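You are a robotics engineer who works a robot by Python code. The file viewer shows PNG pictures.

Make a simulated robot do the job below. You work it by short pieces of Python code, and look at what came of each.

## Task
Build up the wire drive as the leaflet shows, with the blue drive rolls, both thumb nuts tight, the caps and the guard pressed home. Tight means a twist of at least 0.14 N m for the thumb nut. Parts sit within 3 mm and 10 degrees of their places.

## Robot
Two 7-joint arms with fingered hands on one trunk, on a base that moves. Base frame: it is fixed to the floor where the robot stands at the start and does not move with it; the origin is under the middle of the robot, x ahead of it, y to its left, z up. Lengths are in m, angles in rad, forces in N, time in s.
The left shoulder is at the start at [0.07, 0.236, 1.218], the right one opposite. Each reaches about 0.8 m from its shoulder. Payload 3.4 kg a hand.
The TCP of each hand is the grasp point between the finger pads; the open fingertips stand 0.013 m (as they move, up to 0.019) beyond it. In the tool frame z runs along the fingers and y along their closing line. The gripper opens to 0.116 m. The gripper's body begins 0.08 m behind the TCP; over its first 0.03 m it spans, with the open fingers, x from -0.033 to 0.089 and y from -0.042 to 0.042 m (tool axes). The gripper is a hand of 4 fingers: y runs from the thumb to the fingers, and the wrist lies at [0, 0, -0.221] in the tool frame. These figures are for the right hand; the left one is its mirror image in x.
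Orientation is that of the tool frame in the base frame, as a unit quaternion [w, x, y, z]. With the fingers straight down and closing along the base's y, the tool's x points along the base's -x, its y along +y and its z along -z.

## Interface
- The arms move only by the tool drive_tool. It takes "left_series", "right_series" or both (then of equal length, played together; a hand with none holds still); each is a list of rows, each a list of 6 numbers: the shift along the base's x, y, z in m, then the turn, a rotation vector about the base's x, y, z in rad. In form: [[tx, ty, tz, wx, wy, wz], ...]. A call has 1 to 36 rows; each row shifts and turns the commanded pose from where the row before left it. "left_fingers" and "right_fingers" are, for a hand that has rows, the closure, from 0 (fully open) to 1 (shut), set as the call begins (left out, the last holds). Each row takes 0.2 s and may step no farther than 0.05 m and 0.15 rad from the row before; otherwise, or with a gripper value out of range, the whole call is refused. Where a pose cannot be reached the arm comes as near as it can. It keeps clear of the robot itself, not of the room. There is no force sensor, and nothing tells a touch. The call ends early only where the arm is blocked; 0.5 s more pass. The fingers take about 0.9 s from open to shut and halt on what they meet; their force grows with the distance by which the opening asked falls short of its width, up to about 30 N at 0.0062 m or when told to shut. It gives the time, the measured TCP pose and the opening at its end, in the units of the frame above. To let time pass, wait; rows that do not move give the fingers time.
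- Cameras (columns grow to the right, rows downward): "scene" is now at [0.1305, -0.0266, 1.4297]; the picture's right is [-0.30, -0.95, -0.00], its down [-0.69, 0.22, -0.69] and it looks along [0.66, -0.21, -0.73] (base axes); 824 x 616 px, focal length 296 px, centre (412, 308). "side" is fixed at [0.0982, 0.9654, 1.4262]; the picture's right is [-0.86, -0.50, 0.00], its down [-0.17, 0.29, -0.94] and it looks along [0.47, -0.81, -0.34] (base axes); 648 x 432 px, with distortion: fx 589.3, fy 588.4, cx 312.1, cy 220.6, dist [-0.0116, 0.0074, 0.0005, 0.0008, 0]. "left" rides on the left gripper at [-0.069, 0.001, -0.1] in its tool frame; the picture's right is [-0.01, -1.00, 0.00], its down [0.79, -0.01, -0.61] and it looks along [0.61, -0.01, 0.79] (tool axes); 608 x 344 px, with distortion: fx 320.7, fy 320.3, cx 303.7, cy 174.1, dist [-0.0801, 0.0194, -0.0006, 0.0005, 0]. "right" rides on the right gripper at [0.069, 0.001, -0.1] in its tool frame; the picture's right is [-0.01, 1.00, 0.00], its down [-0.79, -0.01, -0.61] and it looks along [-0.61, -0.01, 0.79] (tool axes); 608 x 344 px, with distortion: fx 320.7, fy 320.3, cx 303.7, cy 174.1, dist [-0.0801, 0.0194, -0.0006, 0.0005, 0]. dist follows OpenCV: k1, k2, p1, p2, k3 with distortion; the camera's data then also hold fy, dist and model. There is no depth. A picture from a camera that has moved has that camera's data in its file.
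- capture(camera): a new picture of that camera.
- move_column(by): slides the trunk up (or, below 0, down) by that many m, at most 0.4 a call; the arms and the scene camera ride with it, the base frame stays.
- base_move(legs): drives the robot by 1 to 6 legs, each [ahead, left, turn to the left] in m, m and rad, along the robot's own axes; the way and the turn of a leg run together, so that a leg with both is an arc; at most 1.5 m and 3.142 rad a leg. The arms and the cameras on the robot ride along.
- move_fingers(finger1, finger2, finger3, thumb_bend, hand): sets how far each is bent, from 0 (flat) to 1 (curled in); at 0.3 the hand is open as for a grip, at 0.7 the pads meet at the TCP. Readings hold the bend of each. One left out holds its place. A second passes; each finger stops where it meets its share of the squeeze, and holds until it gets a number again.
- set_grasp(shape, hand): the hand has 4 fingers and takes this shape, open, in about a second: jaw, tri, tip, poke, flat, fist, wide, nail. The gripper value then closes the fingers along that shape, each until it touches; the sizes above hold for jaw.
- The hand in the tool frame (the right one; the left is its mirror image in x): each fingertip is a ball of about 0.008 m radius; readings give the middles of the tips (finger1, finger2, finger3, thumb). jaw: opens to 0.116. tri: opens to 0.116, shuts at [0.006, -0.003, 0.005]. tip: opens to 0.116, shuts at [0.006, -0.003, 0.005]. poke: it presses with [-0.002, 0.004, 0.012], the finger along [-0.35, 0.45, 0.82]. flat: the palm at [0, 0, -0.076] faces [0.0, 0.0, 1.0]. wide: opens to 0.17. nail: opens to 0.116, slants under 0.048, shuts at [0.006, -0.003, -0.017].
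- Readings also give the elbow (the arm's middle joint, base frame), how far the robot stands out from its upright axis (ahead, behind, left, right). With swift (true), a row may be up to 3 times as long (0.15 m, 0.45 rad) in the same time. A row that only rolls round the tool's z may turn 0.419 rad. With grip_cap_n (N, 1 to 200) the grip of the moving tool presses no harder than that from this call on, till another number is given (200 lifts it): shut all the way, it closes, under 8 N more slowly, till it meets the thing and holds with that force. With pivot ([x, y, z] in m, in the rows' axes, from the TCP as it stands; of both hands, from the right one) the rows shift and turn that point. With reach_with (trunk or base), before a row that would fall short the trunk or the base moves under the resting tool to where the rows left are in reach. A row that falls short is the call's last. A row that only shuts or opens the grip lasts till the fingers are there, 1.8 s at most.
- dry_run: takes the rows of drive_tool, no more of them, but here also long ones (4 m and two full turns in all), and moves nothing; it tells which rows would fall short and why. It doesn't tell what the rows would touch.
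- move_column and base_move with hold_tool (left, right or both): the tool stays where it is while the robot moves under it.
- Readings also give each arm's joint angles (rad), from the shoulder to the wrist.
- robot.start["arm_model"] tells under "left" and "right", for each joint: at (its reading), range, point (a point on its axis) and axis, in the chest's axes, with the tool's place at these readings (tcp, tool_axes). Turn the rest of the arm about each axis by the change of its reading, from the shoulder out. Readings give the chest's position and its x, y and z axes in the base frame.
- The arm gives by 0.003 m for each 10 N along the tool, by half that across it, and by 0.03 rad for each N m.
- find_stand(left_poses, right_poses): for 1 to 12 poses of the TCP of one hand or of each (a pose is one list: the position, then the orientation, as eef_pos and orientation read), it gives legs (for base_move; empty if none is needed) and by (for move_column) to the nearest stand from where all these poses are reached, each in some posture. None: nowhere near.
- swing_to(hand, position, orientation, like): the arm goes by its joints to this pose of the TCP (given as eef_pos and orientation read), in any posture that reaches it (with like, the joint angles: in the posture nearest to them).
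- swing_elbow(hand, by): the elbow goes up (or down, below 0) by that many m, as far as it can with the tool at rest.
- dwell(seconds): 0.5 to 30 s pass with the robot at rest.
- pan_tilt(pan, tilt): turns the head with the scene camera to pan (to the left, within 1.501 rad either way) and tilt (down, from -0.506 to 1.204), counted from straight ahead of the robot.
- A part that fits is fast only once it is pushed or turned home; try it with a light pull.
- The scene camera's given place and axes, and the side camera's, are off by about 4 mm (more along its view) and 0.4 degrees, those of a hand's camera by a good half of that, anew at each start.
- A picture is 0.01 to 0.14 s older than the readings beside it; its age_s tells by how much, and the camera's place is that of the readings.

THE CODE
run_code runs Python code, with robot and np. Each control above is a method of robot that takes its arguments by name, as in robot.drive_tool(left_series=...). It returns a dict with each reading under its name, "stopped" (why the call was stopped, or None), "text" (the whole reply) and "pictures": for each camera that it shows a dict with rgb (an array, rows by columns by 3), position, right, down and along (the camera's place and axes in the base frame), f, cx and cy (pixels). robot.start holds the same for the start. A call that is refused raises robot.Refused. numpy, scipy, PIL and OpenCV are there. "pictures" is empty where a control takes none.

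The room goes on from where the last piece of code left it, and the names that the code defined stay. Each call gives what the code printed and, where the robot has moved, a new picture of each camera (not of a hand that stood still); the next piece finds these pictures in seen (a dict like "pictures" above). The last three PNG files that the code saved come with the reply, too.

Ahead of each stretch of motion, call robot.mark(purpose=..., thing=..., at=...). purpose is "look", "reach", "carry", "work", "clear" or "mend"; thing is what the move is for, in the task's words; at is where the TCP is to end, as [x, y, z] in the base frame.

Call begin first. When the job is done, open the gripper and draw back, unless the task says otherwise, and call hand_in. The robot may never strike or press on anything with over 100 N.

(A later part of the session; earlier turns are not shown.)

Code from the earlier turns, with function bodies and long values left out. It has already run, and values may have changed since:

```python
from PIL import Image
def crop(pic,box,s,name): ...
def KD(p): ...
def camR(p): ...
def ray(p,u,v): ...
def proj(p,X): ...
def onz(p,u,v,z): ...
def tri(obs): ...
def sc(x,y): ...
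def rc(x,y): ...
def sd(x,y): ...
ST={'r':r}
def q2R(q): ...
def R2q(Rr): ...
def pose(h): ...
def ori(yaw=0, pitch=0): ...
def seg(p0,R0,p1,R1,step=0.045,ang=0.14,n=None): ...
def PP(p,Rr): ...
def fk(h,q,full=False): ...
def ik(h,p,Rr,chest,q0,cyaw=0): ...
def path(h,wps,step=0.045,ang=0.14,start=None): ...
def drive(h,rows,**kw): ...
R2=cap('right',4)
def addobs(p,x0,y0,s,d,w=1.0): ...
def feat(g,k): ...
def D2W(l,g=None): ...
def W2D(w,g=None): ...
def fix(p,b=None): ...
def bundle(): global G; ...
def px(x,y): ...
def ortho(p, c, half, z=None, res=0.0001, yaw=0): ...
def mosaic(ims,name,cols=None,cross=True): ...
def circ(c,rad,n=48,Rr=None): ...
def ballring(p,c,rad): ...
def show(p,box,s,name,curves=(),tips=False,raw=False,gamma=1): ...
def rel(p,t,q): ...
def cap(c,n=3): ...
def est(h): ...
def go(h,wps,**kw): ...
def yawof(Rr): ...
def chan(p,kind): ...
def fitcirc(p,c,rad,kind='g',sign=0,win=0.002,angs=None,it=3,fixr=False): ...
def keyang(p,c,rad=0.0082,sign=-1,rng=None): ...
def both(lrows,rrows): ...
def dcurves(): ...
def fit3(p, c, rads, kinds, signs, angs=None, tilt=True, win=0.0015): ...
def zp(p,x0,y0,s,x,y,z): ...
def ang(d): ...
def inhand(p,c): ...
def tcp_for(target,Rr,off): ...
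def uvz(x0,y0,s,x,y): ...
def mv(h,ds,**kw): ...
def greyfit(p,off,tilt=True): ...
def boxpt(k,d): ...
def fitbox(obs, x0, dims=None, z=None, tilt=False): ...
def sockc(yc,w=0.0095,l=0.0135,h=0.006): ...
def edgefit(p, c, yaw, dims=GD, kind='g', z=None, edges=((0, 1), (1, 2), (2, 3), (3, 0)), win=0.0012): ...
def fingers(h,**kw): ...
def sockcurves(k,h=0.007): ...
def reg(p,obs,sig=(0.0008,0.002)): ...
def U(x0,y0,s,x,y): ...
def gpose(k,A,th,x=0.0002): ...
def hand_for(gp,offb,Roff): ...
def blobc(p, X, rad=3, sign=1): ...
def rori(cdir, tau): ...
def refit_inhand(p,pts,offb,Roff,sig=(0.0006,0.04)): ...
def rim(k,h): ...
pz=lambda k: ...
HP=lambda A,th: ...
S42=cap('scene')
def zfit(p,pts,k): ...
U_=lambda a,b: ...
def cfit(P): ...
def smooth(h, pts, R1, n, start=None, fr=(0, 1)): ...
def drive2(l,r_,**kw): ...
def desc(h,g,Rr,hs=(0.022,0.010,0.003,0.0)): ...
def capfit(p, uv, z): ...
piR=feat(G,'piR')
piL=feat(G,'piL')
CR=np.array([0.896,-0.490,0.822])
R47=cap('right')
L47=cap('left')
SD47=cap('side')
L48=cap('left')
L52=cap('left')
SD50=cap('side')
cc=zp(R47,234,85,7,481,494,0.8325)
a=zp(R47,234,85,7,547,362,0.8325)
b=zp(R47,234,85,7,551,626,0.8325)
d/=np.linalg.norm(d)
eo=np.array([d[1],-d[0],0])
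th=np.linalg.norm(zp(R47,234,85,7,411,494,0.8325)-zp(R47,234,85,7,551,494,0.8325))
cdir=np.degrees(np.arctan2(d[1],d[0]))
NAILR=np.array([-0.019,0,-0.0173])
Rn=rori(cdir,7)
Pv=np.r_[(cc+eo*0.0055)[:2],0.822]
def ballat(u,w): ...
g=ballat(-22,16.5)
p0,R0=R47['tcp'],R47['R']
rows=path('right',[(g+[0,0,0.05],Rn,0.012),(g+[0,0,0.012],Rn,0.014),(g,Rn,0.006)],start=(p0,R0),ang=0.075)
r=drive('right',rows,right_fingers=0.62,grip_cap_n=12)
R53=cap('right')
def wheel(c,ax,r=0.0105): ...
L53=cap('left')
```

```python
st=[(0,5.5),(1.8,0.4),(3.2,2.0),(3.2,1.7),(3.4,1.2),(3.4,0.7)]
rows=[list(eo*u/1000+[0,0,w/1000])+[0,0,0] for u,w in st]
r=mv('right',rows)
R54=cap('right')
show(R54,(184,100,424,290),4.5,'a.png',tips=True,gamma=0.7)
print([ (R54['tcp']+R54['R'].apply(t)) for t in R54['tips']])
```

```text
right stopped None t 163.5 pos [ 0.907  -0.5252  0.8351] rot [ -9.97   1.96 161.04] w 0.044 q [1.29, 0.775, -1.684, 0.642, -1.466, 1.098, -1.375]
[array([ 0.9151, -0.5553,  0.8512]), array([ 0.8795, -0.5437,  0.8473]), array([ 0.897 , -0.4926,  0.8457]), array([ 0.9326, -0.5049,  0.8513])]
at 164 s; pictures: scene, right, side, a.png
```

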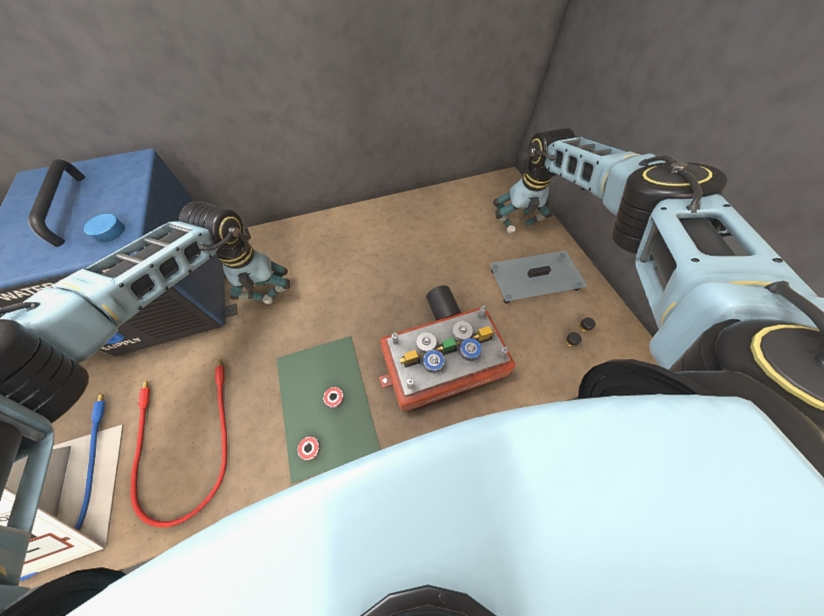

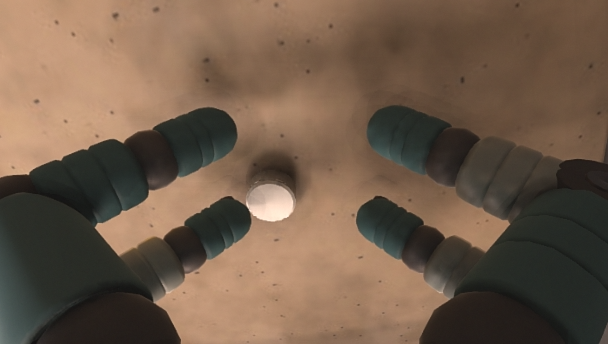

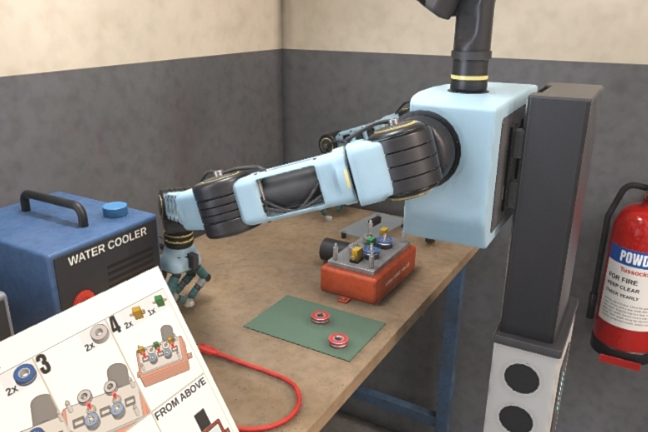

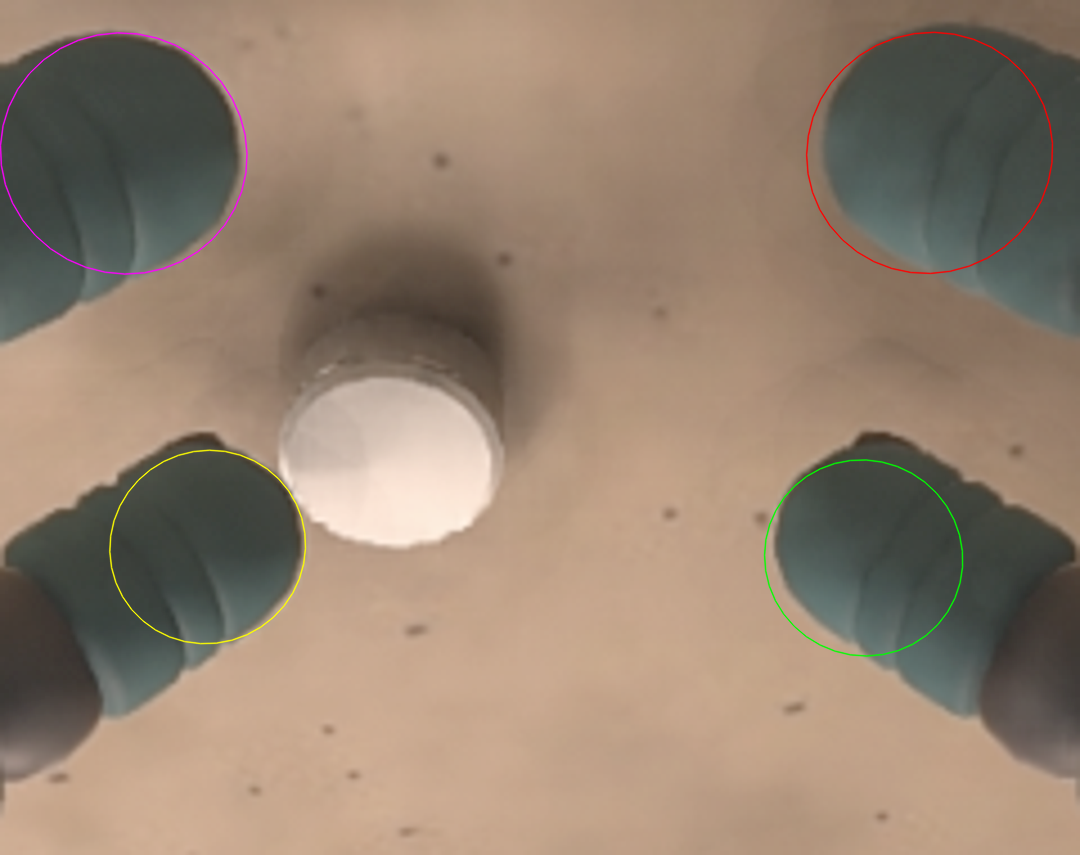

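```python
cR=zp(R54,184,100,4.5,391,455,0.8312); print(cR)
NAILR=np.array([-0.0192,0.0,-0.0172])
gR_=np.r_[cR[:2],0.8300]-Rn.apply(NAILR)
robot.mark(purpose='mend',thing='white cap (right)',at=list(map(float,gR_)))
r=drive('right',desc('right',gR_,Rn,hs=(0.017,0.012,0.005,0.002,0.0)),right_fingers=0.72)
R55=cap('right')
show(R55,(204,140,404,290),5,'a.png',curves=[circ(cR,0.0105),circ(np.r_[cR[:2],0.822],0.0105)],tips=True,gamma=0.7)
print([ (R55['tcp']+R55['R'].apply(t)) for t in R55['tips']],R55['tips'],gR_)
```

```text
[ 0.8916 -0.5054  0.8312]
right stopped None t 165.0 pos [ 0.9099 -0.5112  0.8146] rot [ -9.97   1.96 161.04] w 0.0318 q [1.253, 0.719, -1.681, 0.588, -1.463, 1.07, -1.374]
[array([ 0.9191, -0.5388,  0.8346]), array([ 0.8833, -0.5281,  0.8299]), array([ 0.8982, -0.4817,  0.8292]), array([ 0.9351, -0.4937,  0.8344])] [[ 0.0187  0.0238 -0.017 ]
 [-0.019   0.0251 -0.017 ]
 [-0.0198 -0.0236 -0.0166]
 [ 0.0194 -0.0241 -0.0169]] [ 0.9117 -0.5122  0.8153]
at 165 s; pictures: scene, right, side, a.png
```

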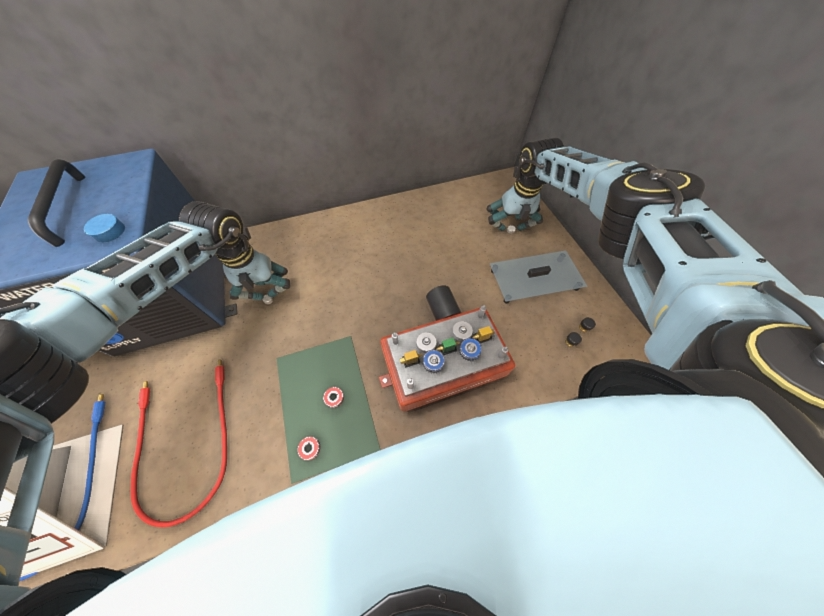

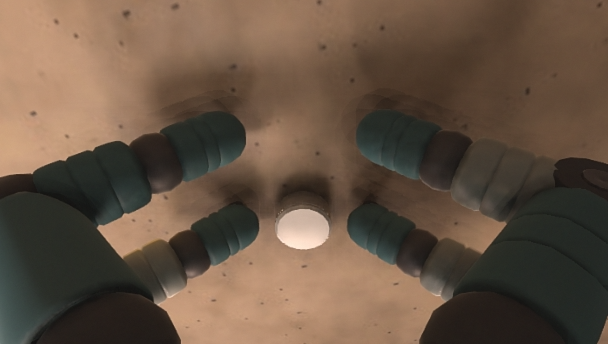

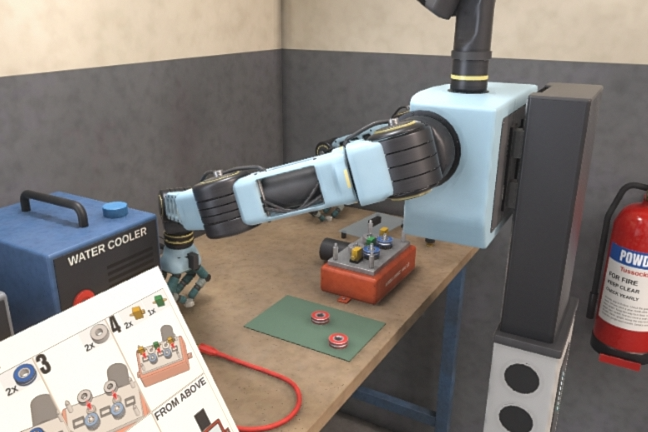

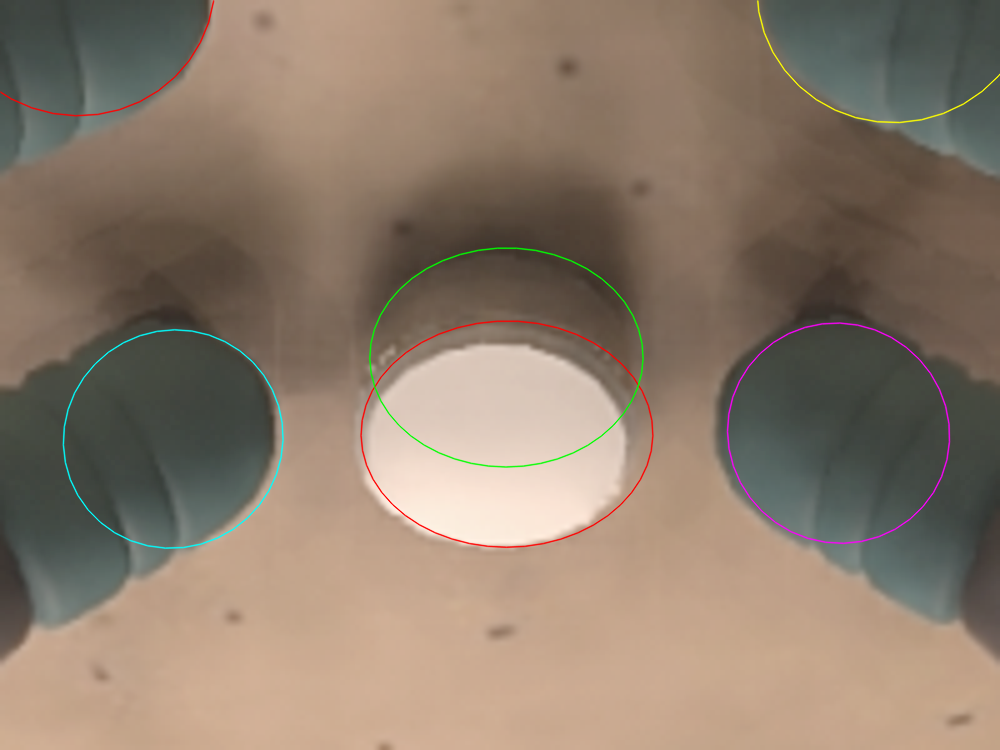

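```python
r=mv('right',[[0,0,-0.001]],right_fingers=1.0,grip_cap_n=5)
print(r['right_fingertips'])
R56=cap('right')
show(R56,(204,140,404,290),5,'b.png',gamma=0.7)
robot.mark(purpose='carry',thing='white cap (right)',at=[0.648,-0.2265,0.914])
r=mv('right',[[0,0,0.004],[0,0,0.006],[0,0,0.006]])
print(r['right_fingertips'])
R57=cap('right')
show(R57,(204,140,404,290),5,'a.png',gamma=0.7)
```

```text
right stopped None t 165.8 pos [ 0.9104 -0.5108  0.8142] rot [ -9.97   1.96 161.04] w 0.0149 q [1.251, 0.714, -1.679, 0.581, -1.461, 1.07, -1.377]
[[0.0188, 0.0157, -0.0171], [-0.0188, 0.0166, -0.0175], [-0.0191, -0.0168, -0.0172], [0.0197, -0.0149, -0.0168]]
right stopped None t 167.4 pos [ 0.9103 -0.5109  0.8308] rot [-10.14   1.64 161.14] w 0.0036 q [1.288, 0.763, -1.688, 0.667, -1.482, 1.091, -1.335]
[[0.0192, 0.0075, -0.0178], [-0.0189, 0.0158, -0.0165], [-0.0195, -0.0154, -0.0175], [0.0187, -0.0059, -0.0183]]
at 167 s; pictures: scene, right, side, b.png, a.png
```

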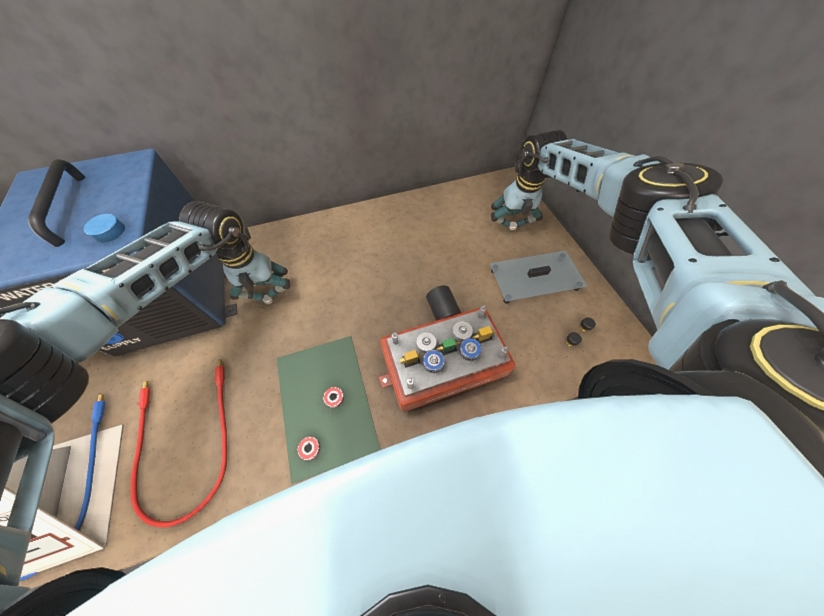

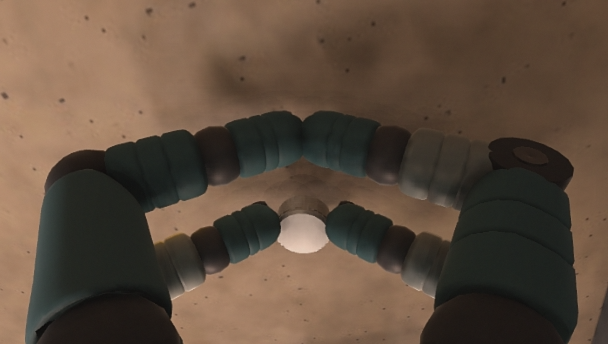

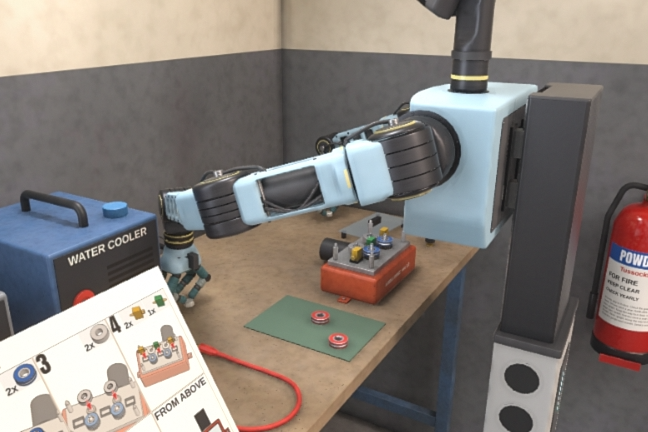

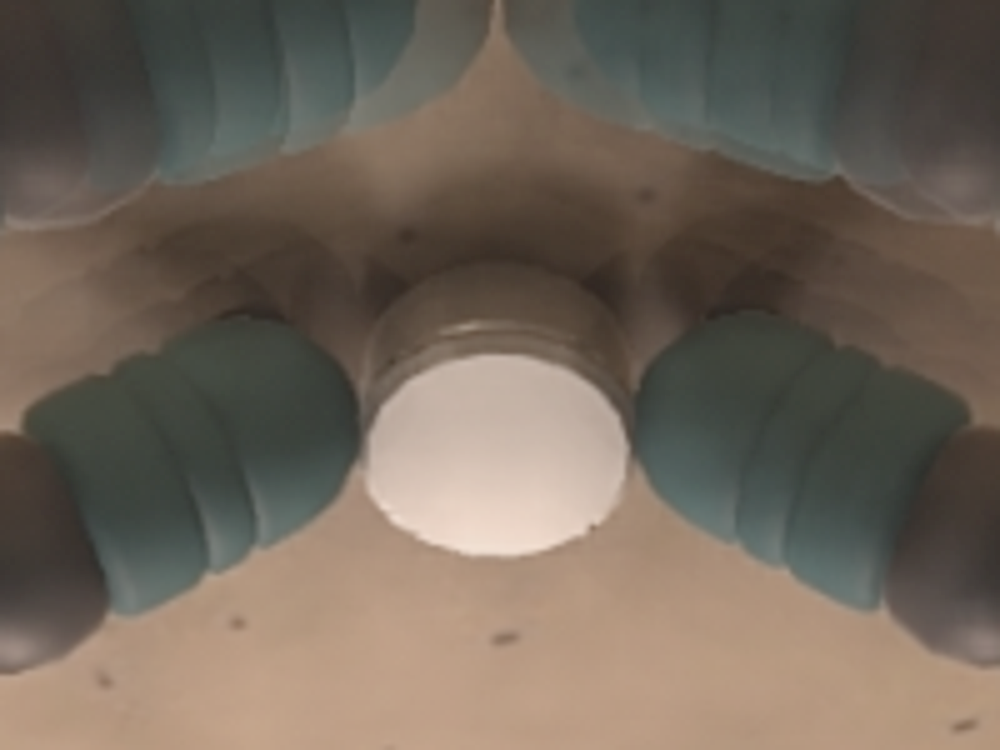

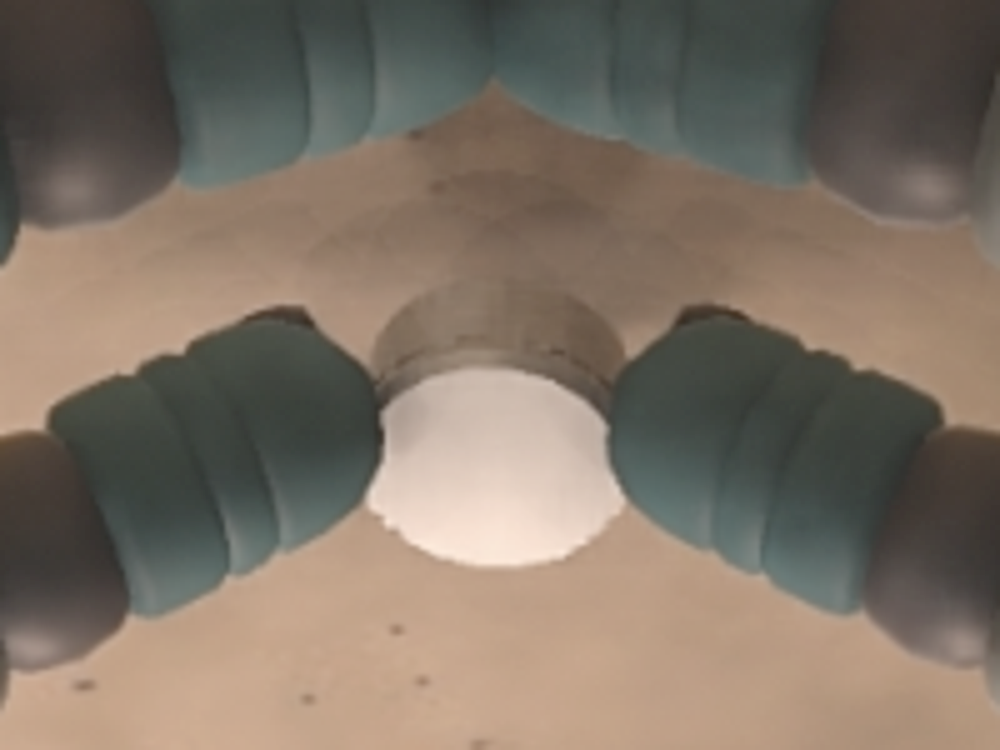

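```python
c56=zp(R56,204,140,5,498,440,0.8312)
# top-face middle of the cap in the hand
def capin(p,box,s,uv,ztool):
    f=fix(p); o=np.array(f['position']); X=zp(p,box[0],box[1],s,uv[0],uv[1],o[2]-0.1); d=X-o
    ot=inhand(p,o); dt=p['R'].inv().apply(d); return ot+dt*(ztool-ot[2])/dt[2]
t56=inhand(R56,zp(R56,204,140,5,498,454.5,0.8215+0.0107)); print('on table',t56, R56['tcp'])
offR=capin(R57,(204,140),5,(497,467.5),t56[2]-0.0005); print(offR)
t48=inhand(L48,zp(L48,204,140,5,498,435,0.8222+0.0107)); print('left on table',t48)
offL=capin(L53,(204,140),5,(478,394),t48[2]+0.0043); print(offL)
upR=R56['R'].inv().apply([0,0,1]); upL=L48['R'].inv().apply([0,0,1])
RpR=rori(-1,7); RpL=ori(-8,3)
hovR=np.r_[piR[:2],0.9224+0.0107+0.018]-RpR.apply(offR); print(hovR)
waitL=np.array([0.70,0.0,0.955])
pR,R0R=est('right'); pL,R0L=est('left')
rR,QR=smooth('right',[(0.893,-0.485,0.885),(0.80,-0.34,0.942),hovR+[0.07,0,0.004]],RpR,15)
rL,QL=smooth('left',[(0.885,0.118,0.88),waitL+[0.07,0,0]],RpL,15)
print(QR)
robot.mark(purpose='carry',thing='white caps',at=list(map(float,hovR-[0,0,0.026])))
r=drive2(rL,rR)
R58=cap('right'); L58=cap('left')
a=show(R58,(244,160,364,280),4,None,gamma=0.7); b=show(L58,(244,160,364,280),4,None,gamma=0.7)
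a0=show(R57,(244,160,364,280),4,None,gamma=0.7); b0=show(L53,(244,160,364,280),4,None,gamma=0.7)
Image.fromarray(np.vstack([np.hstack([a0,b0]),np.hstack([a,b])])).save('a.png')
```

```text
on table [-0.0182  0.0003 -0.0197] [ 0.9117 -0.5108  0.8149]
[-0.019   0.0002 -0.0202]
left on table [ 0.0184 -0.001  -0.0182]
[ 0.0184  0.0005 -0.0139]
[ 0.6484 -0.2266  0.9333]
right max step 0.03456385370627743 0.025627921192221004
left max step 0.019648363670550482 0.004165619737711508
[[ 0.9111 -0.5106  0.8305]
 [ 0.907  -0.5049  0.8453]
 [ 0.9016 -0.4974  0.863 ]
 [ 0.8944 -0.4871  0.8819]
 [ 0.8847 -0.4723  0.8998]
 [ 0.8721 -0.4526  0.9149]
 [ 0.857  -0.4285  0.9266]
 [ 0.8397 -0.4012  0.9347]
 [ 0.8213 -0.3723  0.9395]
 [ 0.8026 -0.3439  0.9418]
 [ 0.7846 -0.3175  0.9425]
 [ 0.7678 -0.2938  0.942 ]
 [ 0.7526 -0.2727  0.941 ]
 [ 0.7391 -0.2544  0.9397]
 [ 0.7277 -0.2391  0.9384]
 [ 0.7184 -0.2266  0.9373]]
left stopped None t 171.0 pos [0.7691 0.0028 0.9549] w 0.0009 q [1.414, 0.449, -1.532, 1.756, -1.77, 1.539, -0.408] tips [[-0.0193, 0.0059, -0.0181], [0.0191, 0.0128, -0.0154], [0.0191, -0.0117, -0.0173], [-0.0185, -0.0063, -0.0176]]
right stopped None t 171.0 pos [ 0.7159 -0.228   0.9385] w 0.0 q [1.574, 1.038, -1.794, 2.238, -1.829, 1.354, -0.309] tips [[0.0193, 0.0063, -0.0161], [-0.0191, 0.0064, -0.0181], [-0.0188, -0.0054, -0.0184], [0.0191, -0.005, -0.0162]]
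at 171 s; pictures: scene, right, left, side, a.png
```

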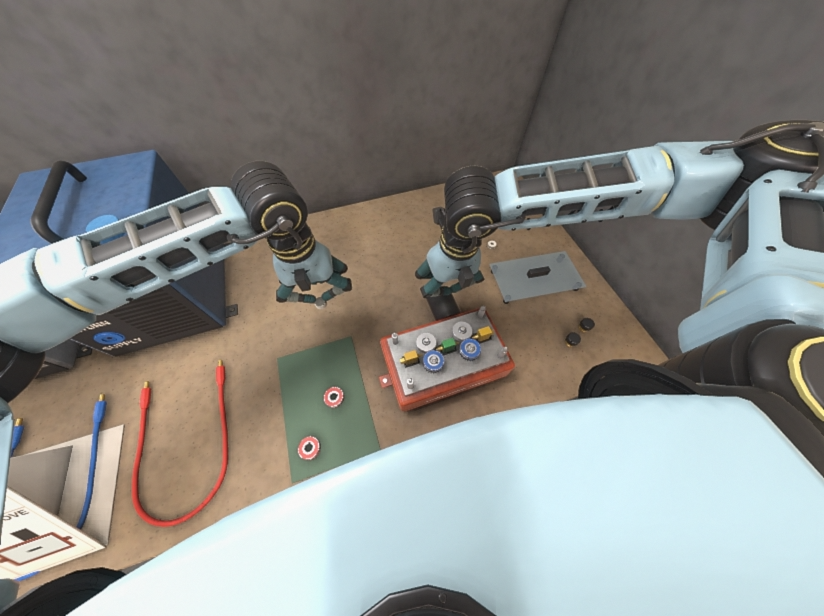

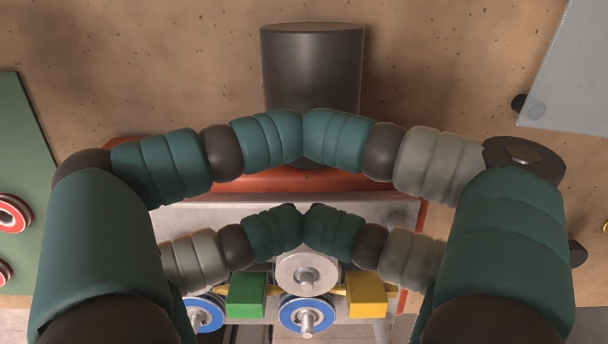

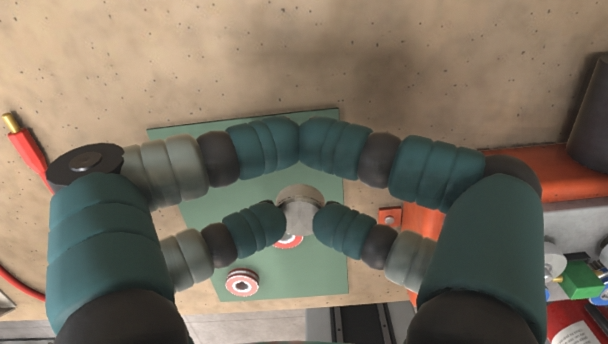

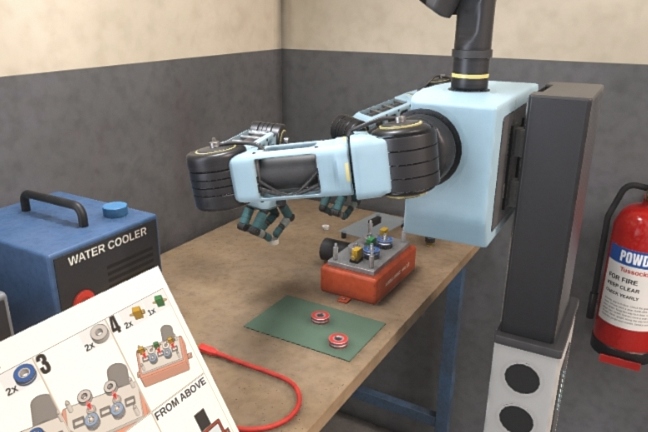

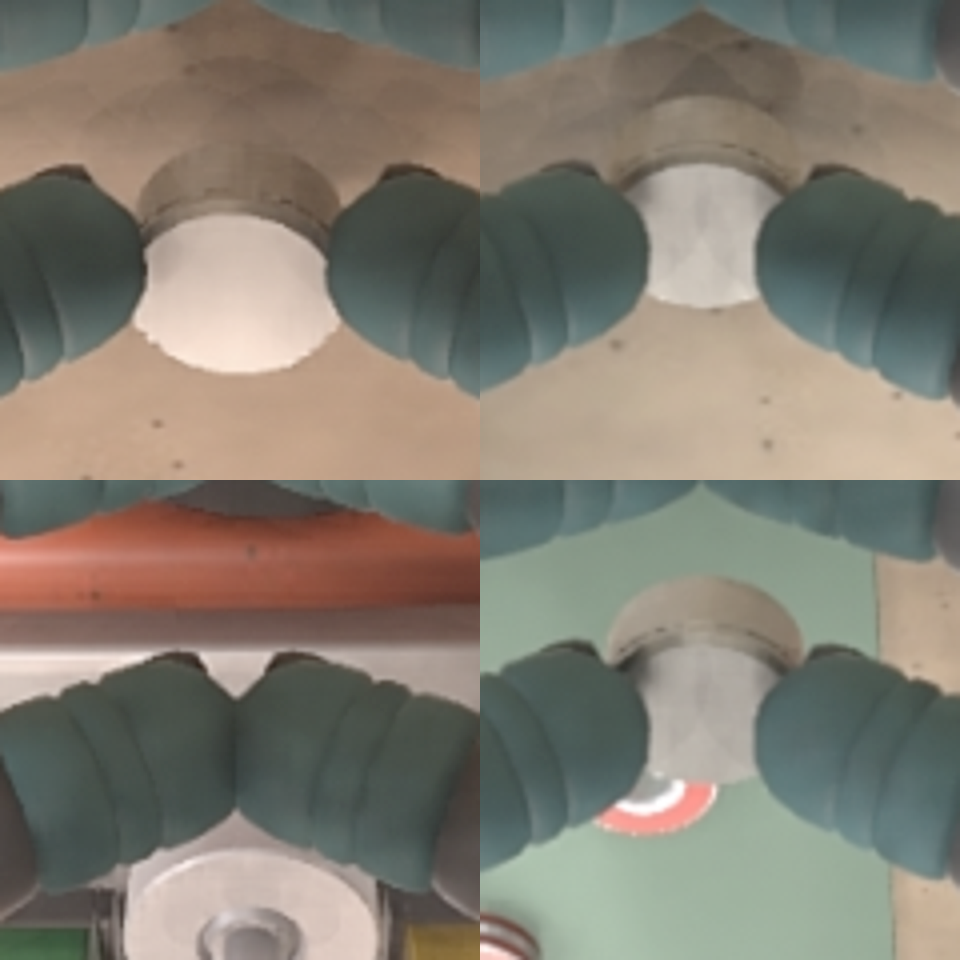

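```python
S58=cap('scene'); SD58=cap('side')
a=show(S58,(472,224,512,264),12,None); b=show(SD58,(306,207,346,247),12,None)
Image.fromarray(np.hstack([a,b])).save('a.png')
print(onz(fix(S58),492.3,243.7,0.83), onz(fix(SD58),325.5,227,0.828))
print(onz(fix(S42),505.7,226.5,0.83),CR)
```

```text
[ 0.859  -0.4316  0.83  ] [ 0.8545 -0.4249  0.828 ]
[ 0.9014 -0.4927  0.83  ] [ 0.896 -0.49   0.822]
at 171 s; pictures: a.png
```

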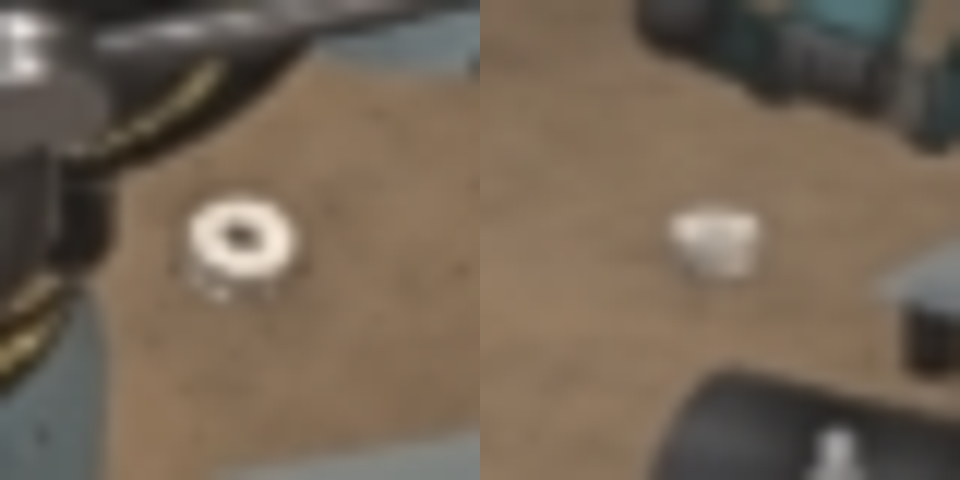

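```python
def toolpts(p,T,Rr,box,s,uvs,y=0):
    f=fix(p); o=np.array(f['position']); out=[]
    for uv in uvs:
        X=zp(p,box[0],box[1],s,uv[0],uv[1],o[2]-0.3); ot=Rr.inv().apply(o-T); dt=Rr.inv().apply(X-o); out.append(ot+dt*(y-ot[1])/dt[1])
    return np.array(out)
print(toolpts(SD47,L47['tcp'],L47['R'],(150,230),9,[(445,60),(445,195),(405,215),(355,70),(360,190)],y=0.0))
print(toolpts(SD47,L47['tcp'],L47['R'],(150,230),9,[(445,60),(445,195),(405,215),(355,70),(360,190)],y=0.01))
show(SD58,(215,150,385,260),6,'a.png',gamma=0.8)
show(S58,(470,235,610,360),8,'b.png',gamma=0.8)
show(R2,(0,0,608,344),2,'c.png')
print(R2['tcp'],R2['position'])
```

```text
[[ 0.0549  0.     -0.1283]
 [ 0.0536  0.     -0.095 ]
 [ 0.0406  0.     -0.0861]
 [ 0.0261  0.     -0.1178]
 [ 0.0263  0.     -0.0881]]
[[ 0.0652  0.01   -0.1345]
 [ 0.064   0.01   -0.1016]
 [ 0.0512  0.01   -0.0929]
 [ 0.0368  0.01   -0.1241]
 [ 0.037   0.01   -0.0948]]
[ 0.595  -0.3778  1.108 ] [ 0.5272 -0.3771  1.2085]
at 171 s; pictures: a.png, b.png, c.png
```

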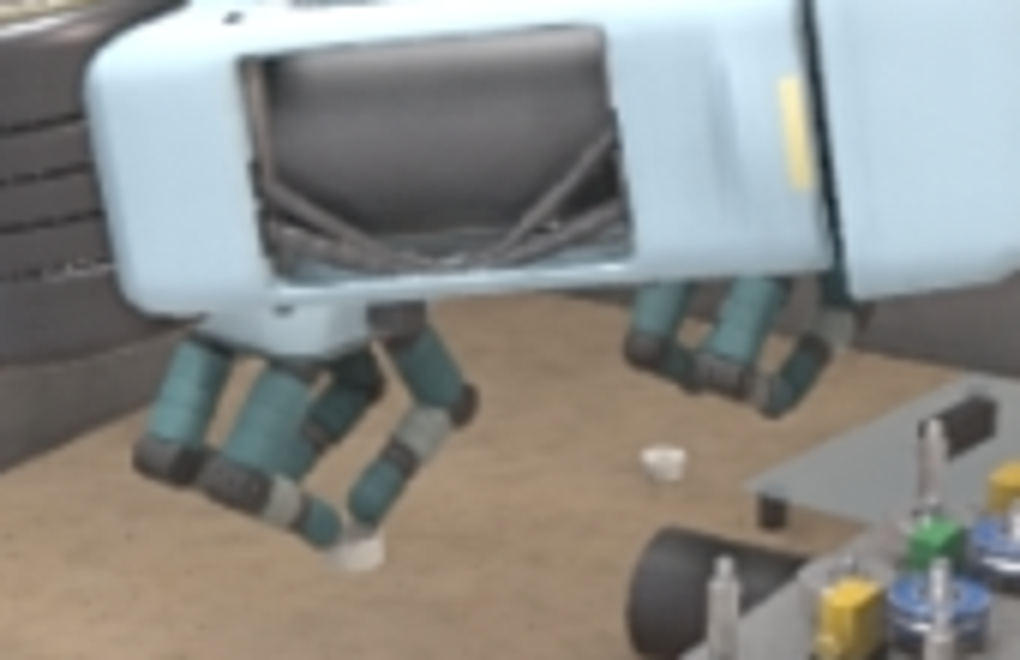

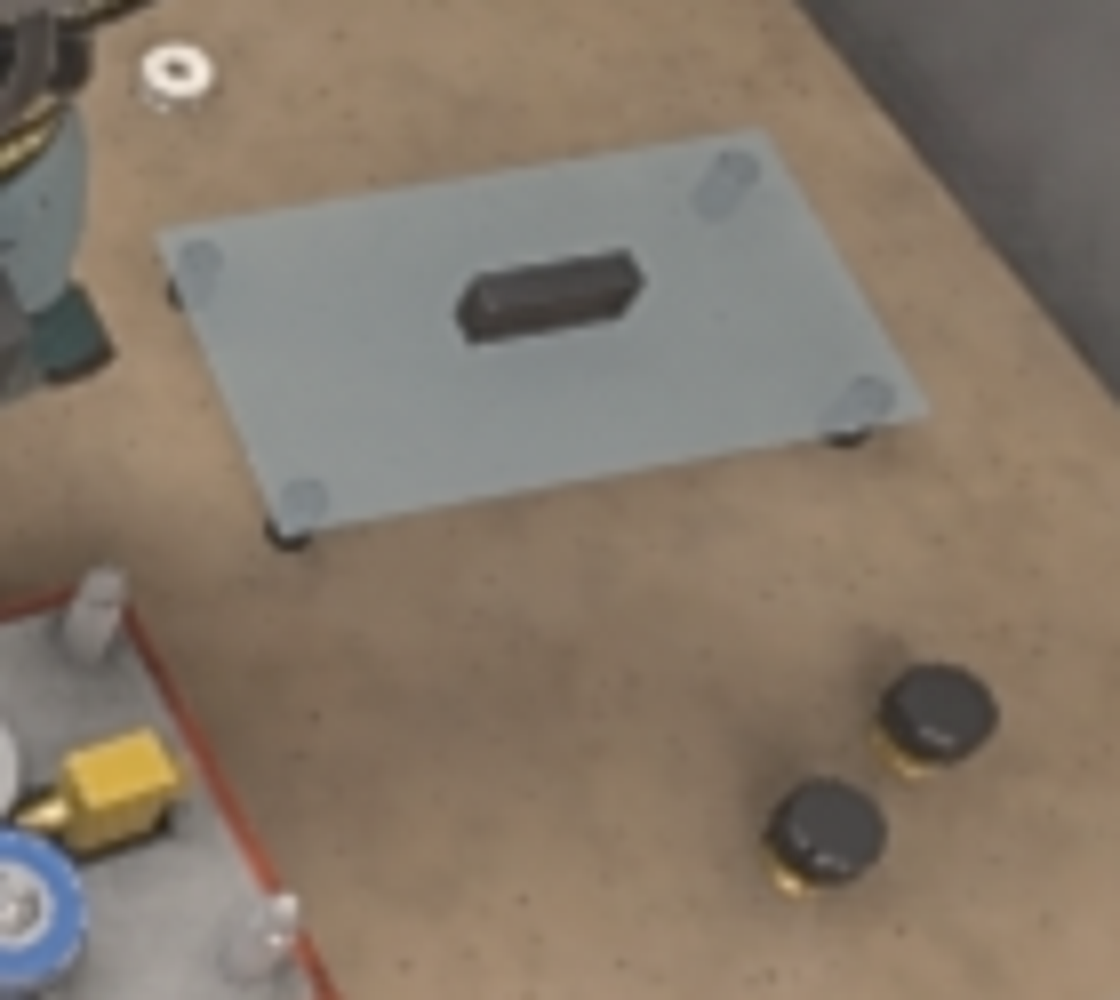

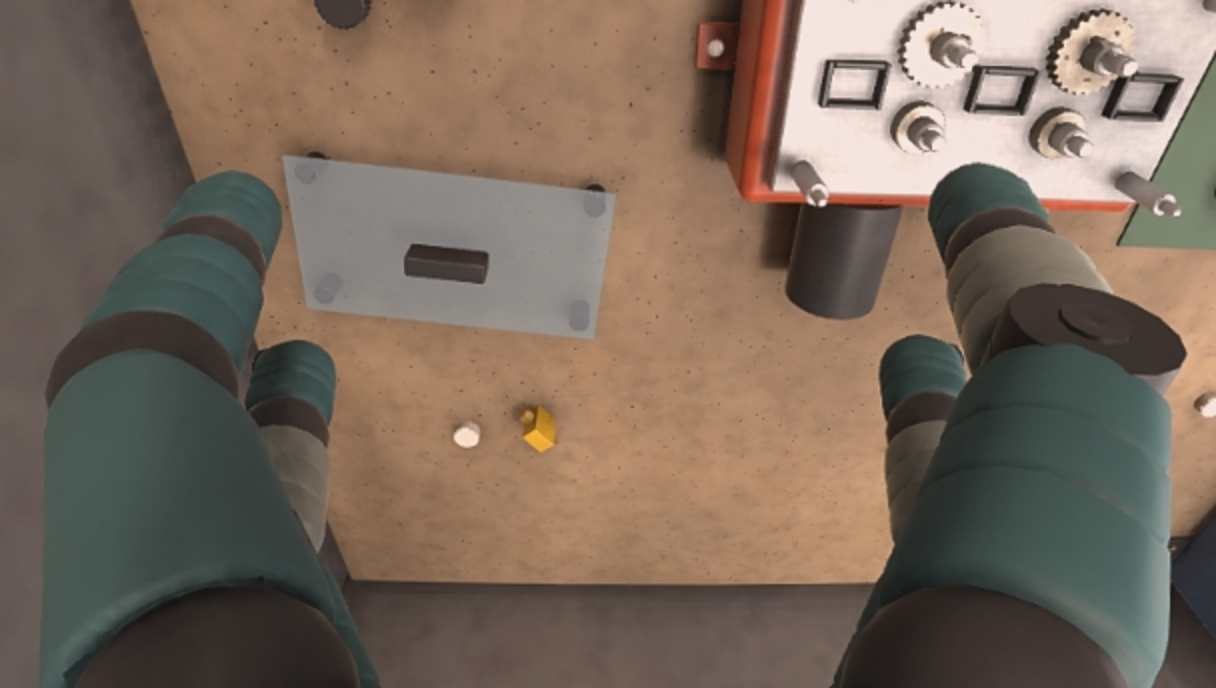

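```python
CR=np.array([0.861,-0.433,0.822])
JR=np.array([-0.019,0,0.005])
gcs=np.array([zp(S58,470,235,8,a,b,0.846) for a,b in [(155,233),(765,128),(930,413),(280,535)]]); print(gcs)
for cd in (-45,-55,-65):
    Rf=rori(cd,68); h=CR+[0,0,0.040]-Rf.apply(JR)
    rR,QR=smooth('right',[(0.80,-0.33,0.925),h],Rf,12)
    down=[[0,0,-0.032,0,0,0]]
    t=robot.dry_run(right_series=rR+down)['text']; 
    g=h-[0,0,0.032]
    print(cd,t[:200],'box',g+Rf.apply([-0.052,0,-0.087]),'body',g+Rf.apply([-0.033,0.042,-0.08]),g+Rf.apply([-0.033,0.042,-0.11]),'wrist',g+Rf.apply([0,0,-0.221]))
RpL=ori(-1,3)
hovL=np.r_[piL[:2],0.9224+0.0107+0.016]-RpL.apply(offL); print(hovL)
rL,QL=smooth('left',[(0.70,-0.09,0.955),hovL],RpL,12,)
print(QL, robot.dry_run(left_series=rL)['text'][:300])
```

```text
[[ 0.7933 -0.3843  0.846 ]
 [ 0.7665 -0.582   0.846 ]
 [ 0.6592 -0.5654  0.846 ]
 [ 0.6857 -0.3686  0.846 ]]
right max step 0.027061377813343997 0.13397777629676025
-45 every row is in reach
right fingertips at the last pose, as now bent (base frame): [[0.854, -0.433, 0.871], [0.842, -0.422, 0.837], [0.851, -0.413, 0.837], [0.861, -0.425, 0.872]] box [ 0.7919 -0.3639  0.8339] body [ 0.7719 -0.4033  0.8489] [ 0.7522 -0.3836  0.8601] wrist [ 0.7179 -0.2899  0.9323]
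right max step 0.027065274779403424 0.14441015642479804
-55 every row is in reach
right fingertips at the last pose, as now bent (base frame): [[0.854, -0.432, 0.872], [0.845, -0.419, 0.837], [0.854, -0.412, 0.837], [0.862, -0.425, 0.872]] box [ 0.805  -0.353   0.8339] body [ 0.7784 -0.3882  0.8489] [ 0.7624 -0.3655  0.8601] wrist [ 0.7449 -0.2672  0.9323]
right max step 0.027061698033714745 0.1560435698491805
-65 every row is in reach
right fingertips at the last pose, as now bent (base frame): [[0.854, -0.43, 0.872], [0.847, -0.416, 0.837], [0.858, -0.411, 0.837], [0.864, -0.425, 0.872]] box [ 0.8197 -0.3445  0.8339] body [ 0.7874 -0.3746  0.8489] [ 0.7757 -0.3494  0.8601] wrist [ 0.7755 -0.2495  0.9323]
[ 0.6473 -0.1548  0.9362]
left max step 0.020775910565237234 0.012829487374679061
[[ 0.7691  0.0019  0.9547]
 [ 0.7627 -0.0068  0.9554]
 [ 0.7545 -0.0179  0.9562]
 [ 0.7447 -0.0311  0.9571]
 [ 0.7336 -0.0461  0.9576]
 [ 0.7215 -0.0621  0.9575]
 [ 0.7089 -0.0786  0.9565]
 [ 0.6962 -0.0948  0.9542]
 [ 0.6839 -0.1102  0.9507]
 [ 0.6725 -0.1242  0.9466]
 [ 0.6624 -0.1365  0.9426]
 [ 0.6539 -0.1468  0.939 ]
 [ 0.6473 -0.1548  0.9362]] every row is in reach
left fingertips at the last pose, as now bent (base frame): [[0.666, -0.148, 0.955], [0.628, -0.141, 0.951], [0.628, -0.166, 0.952], [0.666, -0.16, 0.955]]
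at 171 s; pictures: scene, side
```

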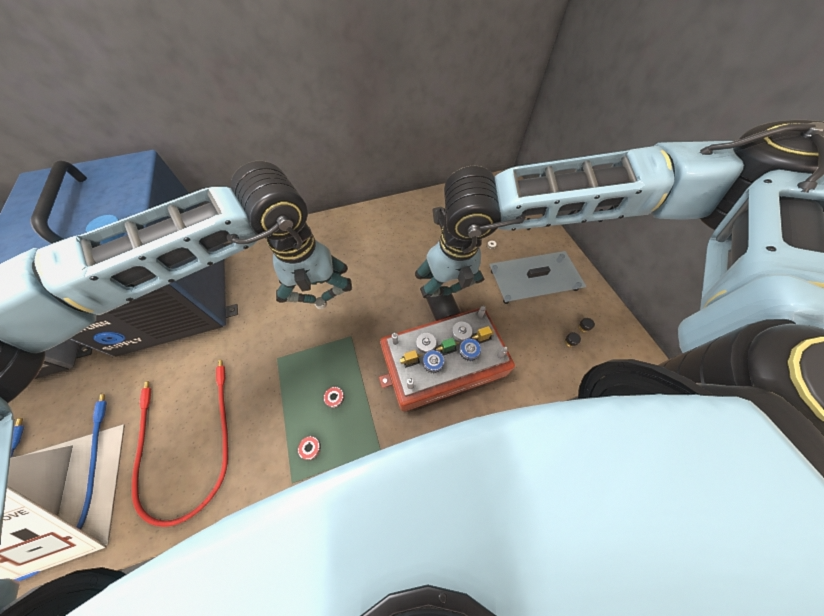

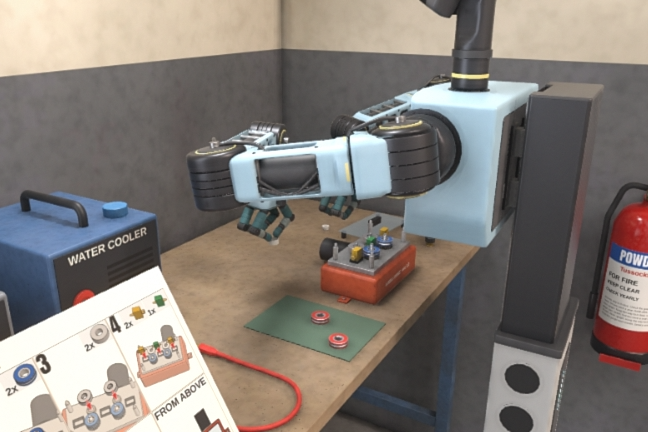

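```python
robot.mark(purpose='mend',thing='white cap (right)',at=[0.865,-0.433,0.845])
r=fingers('right',finger2=0.585,finger3=0.585)
print(r['right_shape'])
Rf=rori(10,55); h=CR+[0,0,0.035]-Rf.apply(JR)
rR,QR=smooth('right',[(0.80,-0.34,0.935),(0.855,-0.415,0.905),h],Rf,12)
Re=rori(80,-30); e=CR+[0,0,0.0105]-Re.apply(JR)
p0,R0=est('right')
more=path('right',[(h-[0,0,0.027],Rf),(e,Re)],start=(h,Rf))
print(robot.dry_run(right_series=rR+more)['text'][:400])
g=h-[0,0,0.027]
print('box',g+Rf.apply([-0.052,0,-0.087]),'body',g+Rf.apply([-0.033,0.042,-0.08]),g+Rf.apply([-0.033,-0.042,-0.08]),'wrist',g+Rf.apply([0,0,-0.221]))
print('end cam',e+Re.apply([0.089,0,-0.08]),'wrist',e+Re.apply([0,0,-0.221]))
```

```text
right t 173.3 None bend [0.76, 0.75, 0.75, 0.56] [[0.0193, 0.0063, -0.0161], [-0.0185, 0.0067, -0.0139], [-0.0192, -0.0064, -0.0137], [0.0191, -0.005, -0.0162]] [0.7161, -0.2269, 0.9378]
fingers
right max step 0.03045344324441139 0.08938756632102338
every row is in reach
right fingertips at the last pose, as now bent (base frame): [[0.876, -0.392, 0.831], [0.871, -0.426, 0.848], [0.858, -0.424, 0.848], [0.865, -0.39, 0.832]]
box [ 0.7681 -0.4494  0.8557] body [ 0.7918 -0.4878  0.8673] [ 0.7772 -0.4051  0.8673] wrist [ 0.6894 -0.4633  0.9752]
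end cam [ 0.8846 -0.299   0.8521] wrist [ 0.8835 -0.3055  1.0187]
at 173 s; pictures: scene, side
```

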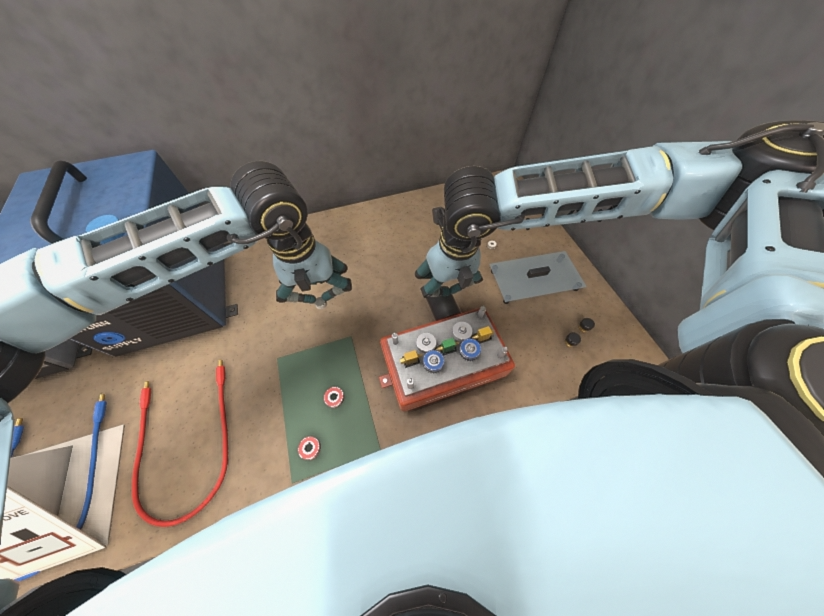

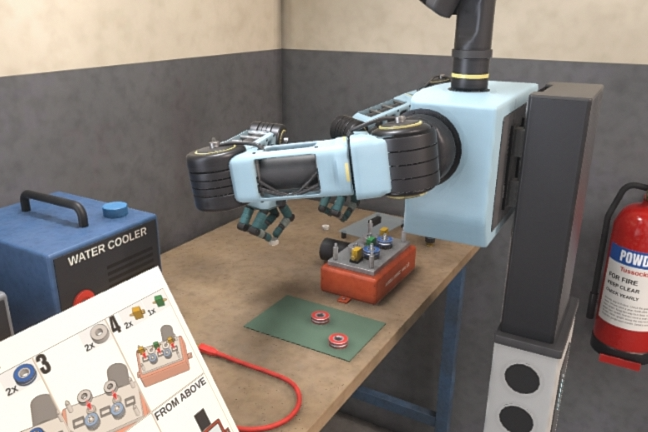

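```python
rR,QR=smooth('right',[(0.80,-0.34,0.935),(0.855,-0.415,0.905),h],Rf,13)
rL,QL=smooth('left',[(0.70,-0.09,0.955),hovL],RpL,13)
robot.mark(purpose='carry',thing='white cap (left)',at=list(map(float,hovL-[0,0,0.024])))
r=drive2(rL,rR,right_fingers=0.72,grip_cap_n=5)
print(r['right_shape'])
R59=cap('right'); L59=cap('left')
c=L59['tcp']+L59['R'].apply(offL)
cur=[circ(c,0.0093),circ(c-[0,0,0.0107],0.0105)]+[np.array([feat(G,k)]) for k in('shL','piL','poFL','poNL','piR','shR','poFR')]
show(L59,(0,0,608,344),2,'b.png',curves=cur,gamma=0.8)
show(L59,(224,120,384,280),6,'a.png',curves=cur,gamma=0.8)
```

```text
right max step 0.027978615235924466 0.08292971438356835
left max step 0.01934054246941549 0.011894016406116486
left stopped None t 176.8 pos [ 0.6472 -0.1567  0.9369] w 0.0009 q [1.358, -0.072, -1.6, 1.656, -1.834, 1.585, 0.143] tips [[-0.0193, 0.0059, -0.0181], [0.0191, 0.0128, -0.0154], [0.0191, -0.0117, -0.0173], [-0.0185, -0.0063, -0.0176]]
right stopped None t 176.8 pos [ 0.8707 -0.4323  0.8748] w 0.0316 q [0.469, 1.379, -1.042, 1.751, -2.885, 0.213, -0.443] tips [[0.0191, 0.0239, -0.0168], [-0.0193, 0.0234, -0.0167], [-0.0195, -0.0244, -0.0171], [0.0195, -0.0239, -0.0174]]
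nail
at 177 s; pictures: scene, right, left, side, b.png, a.png
```

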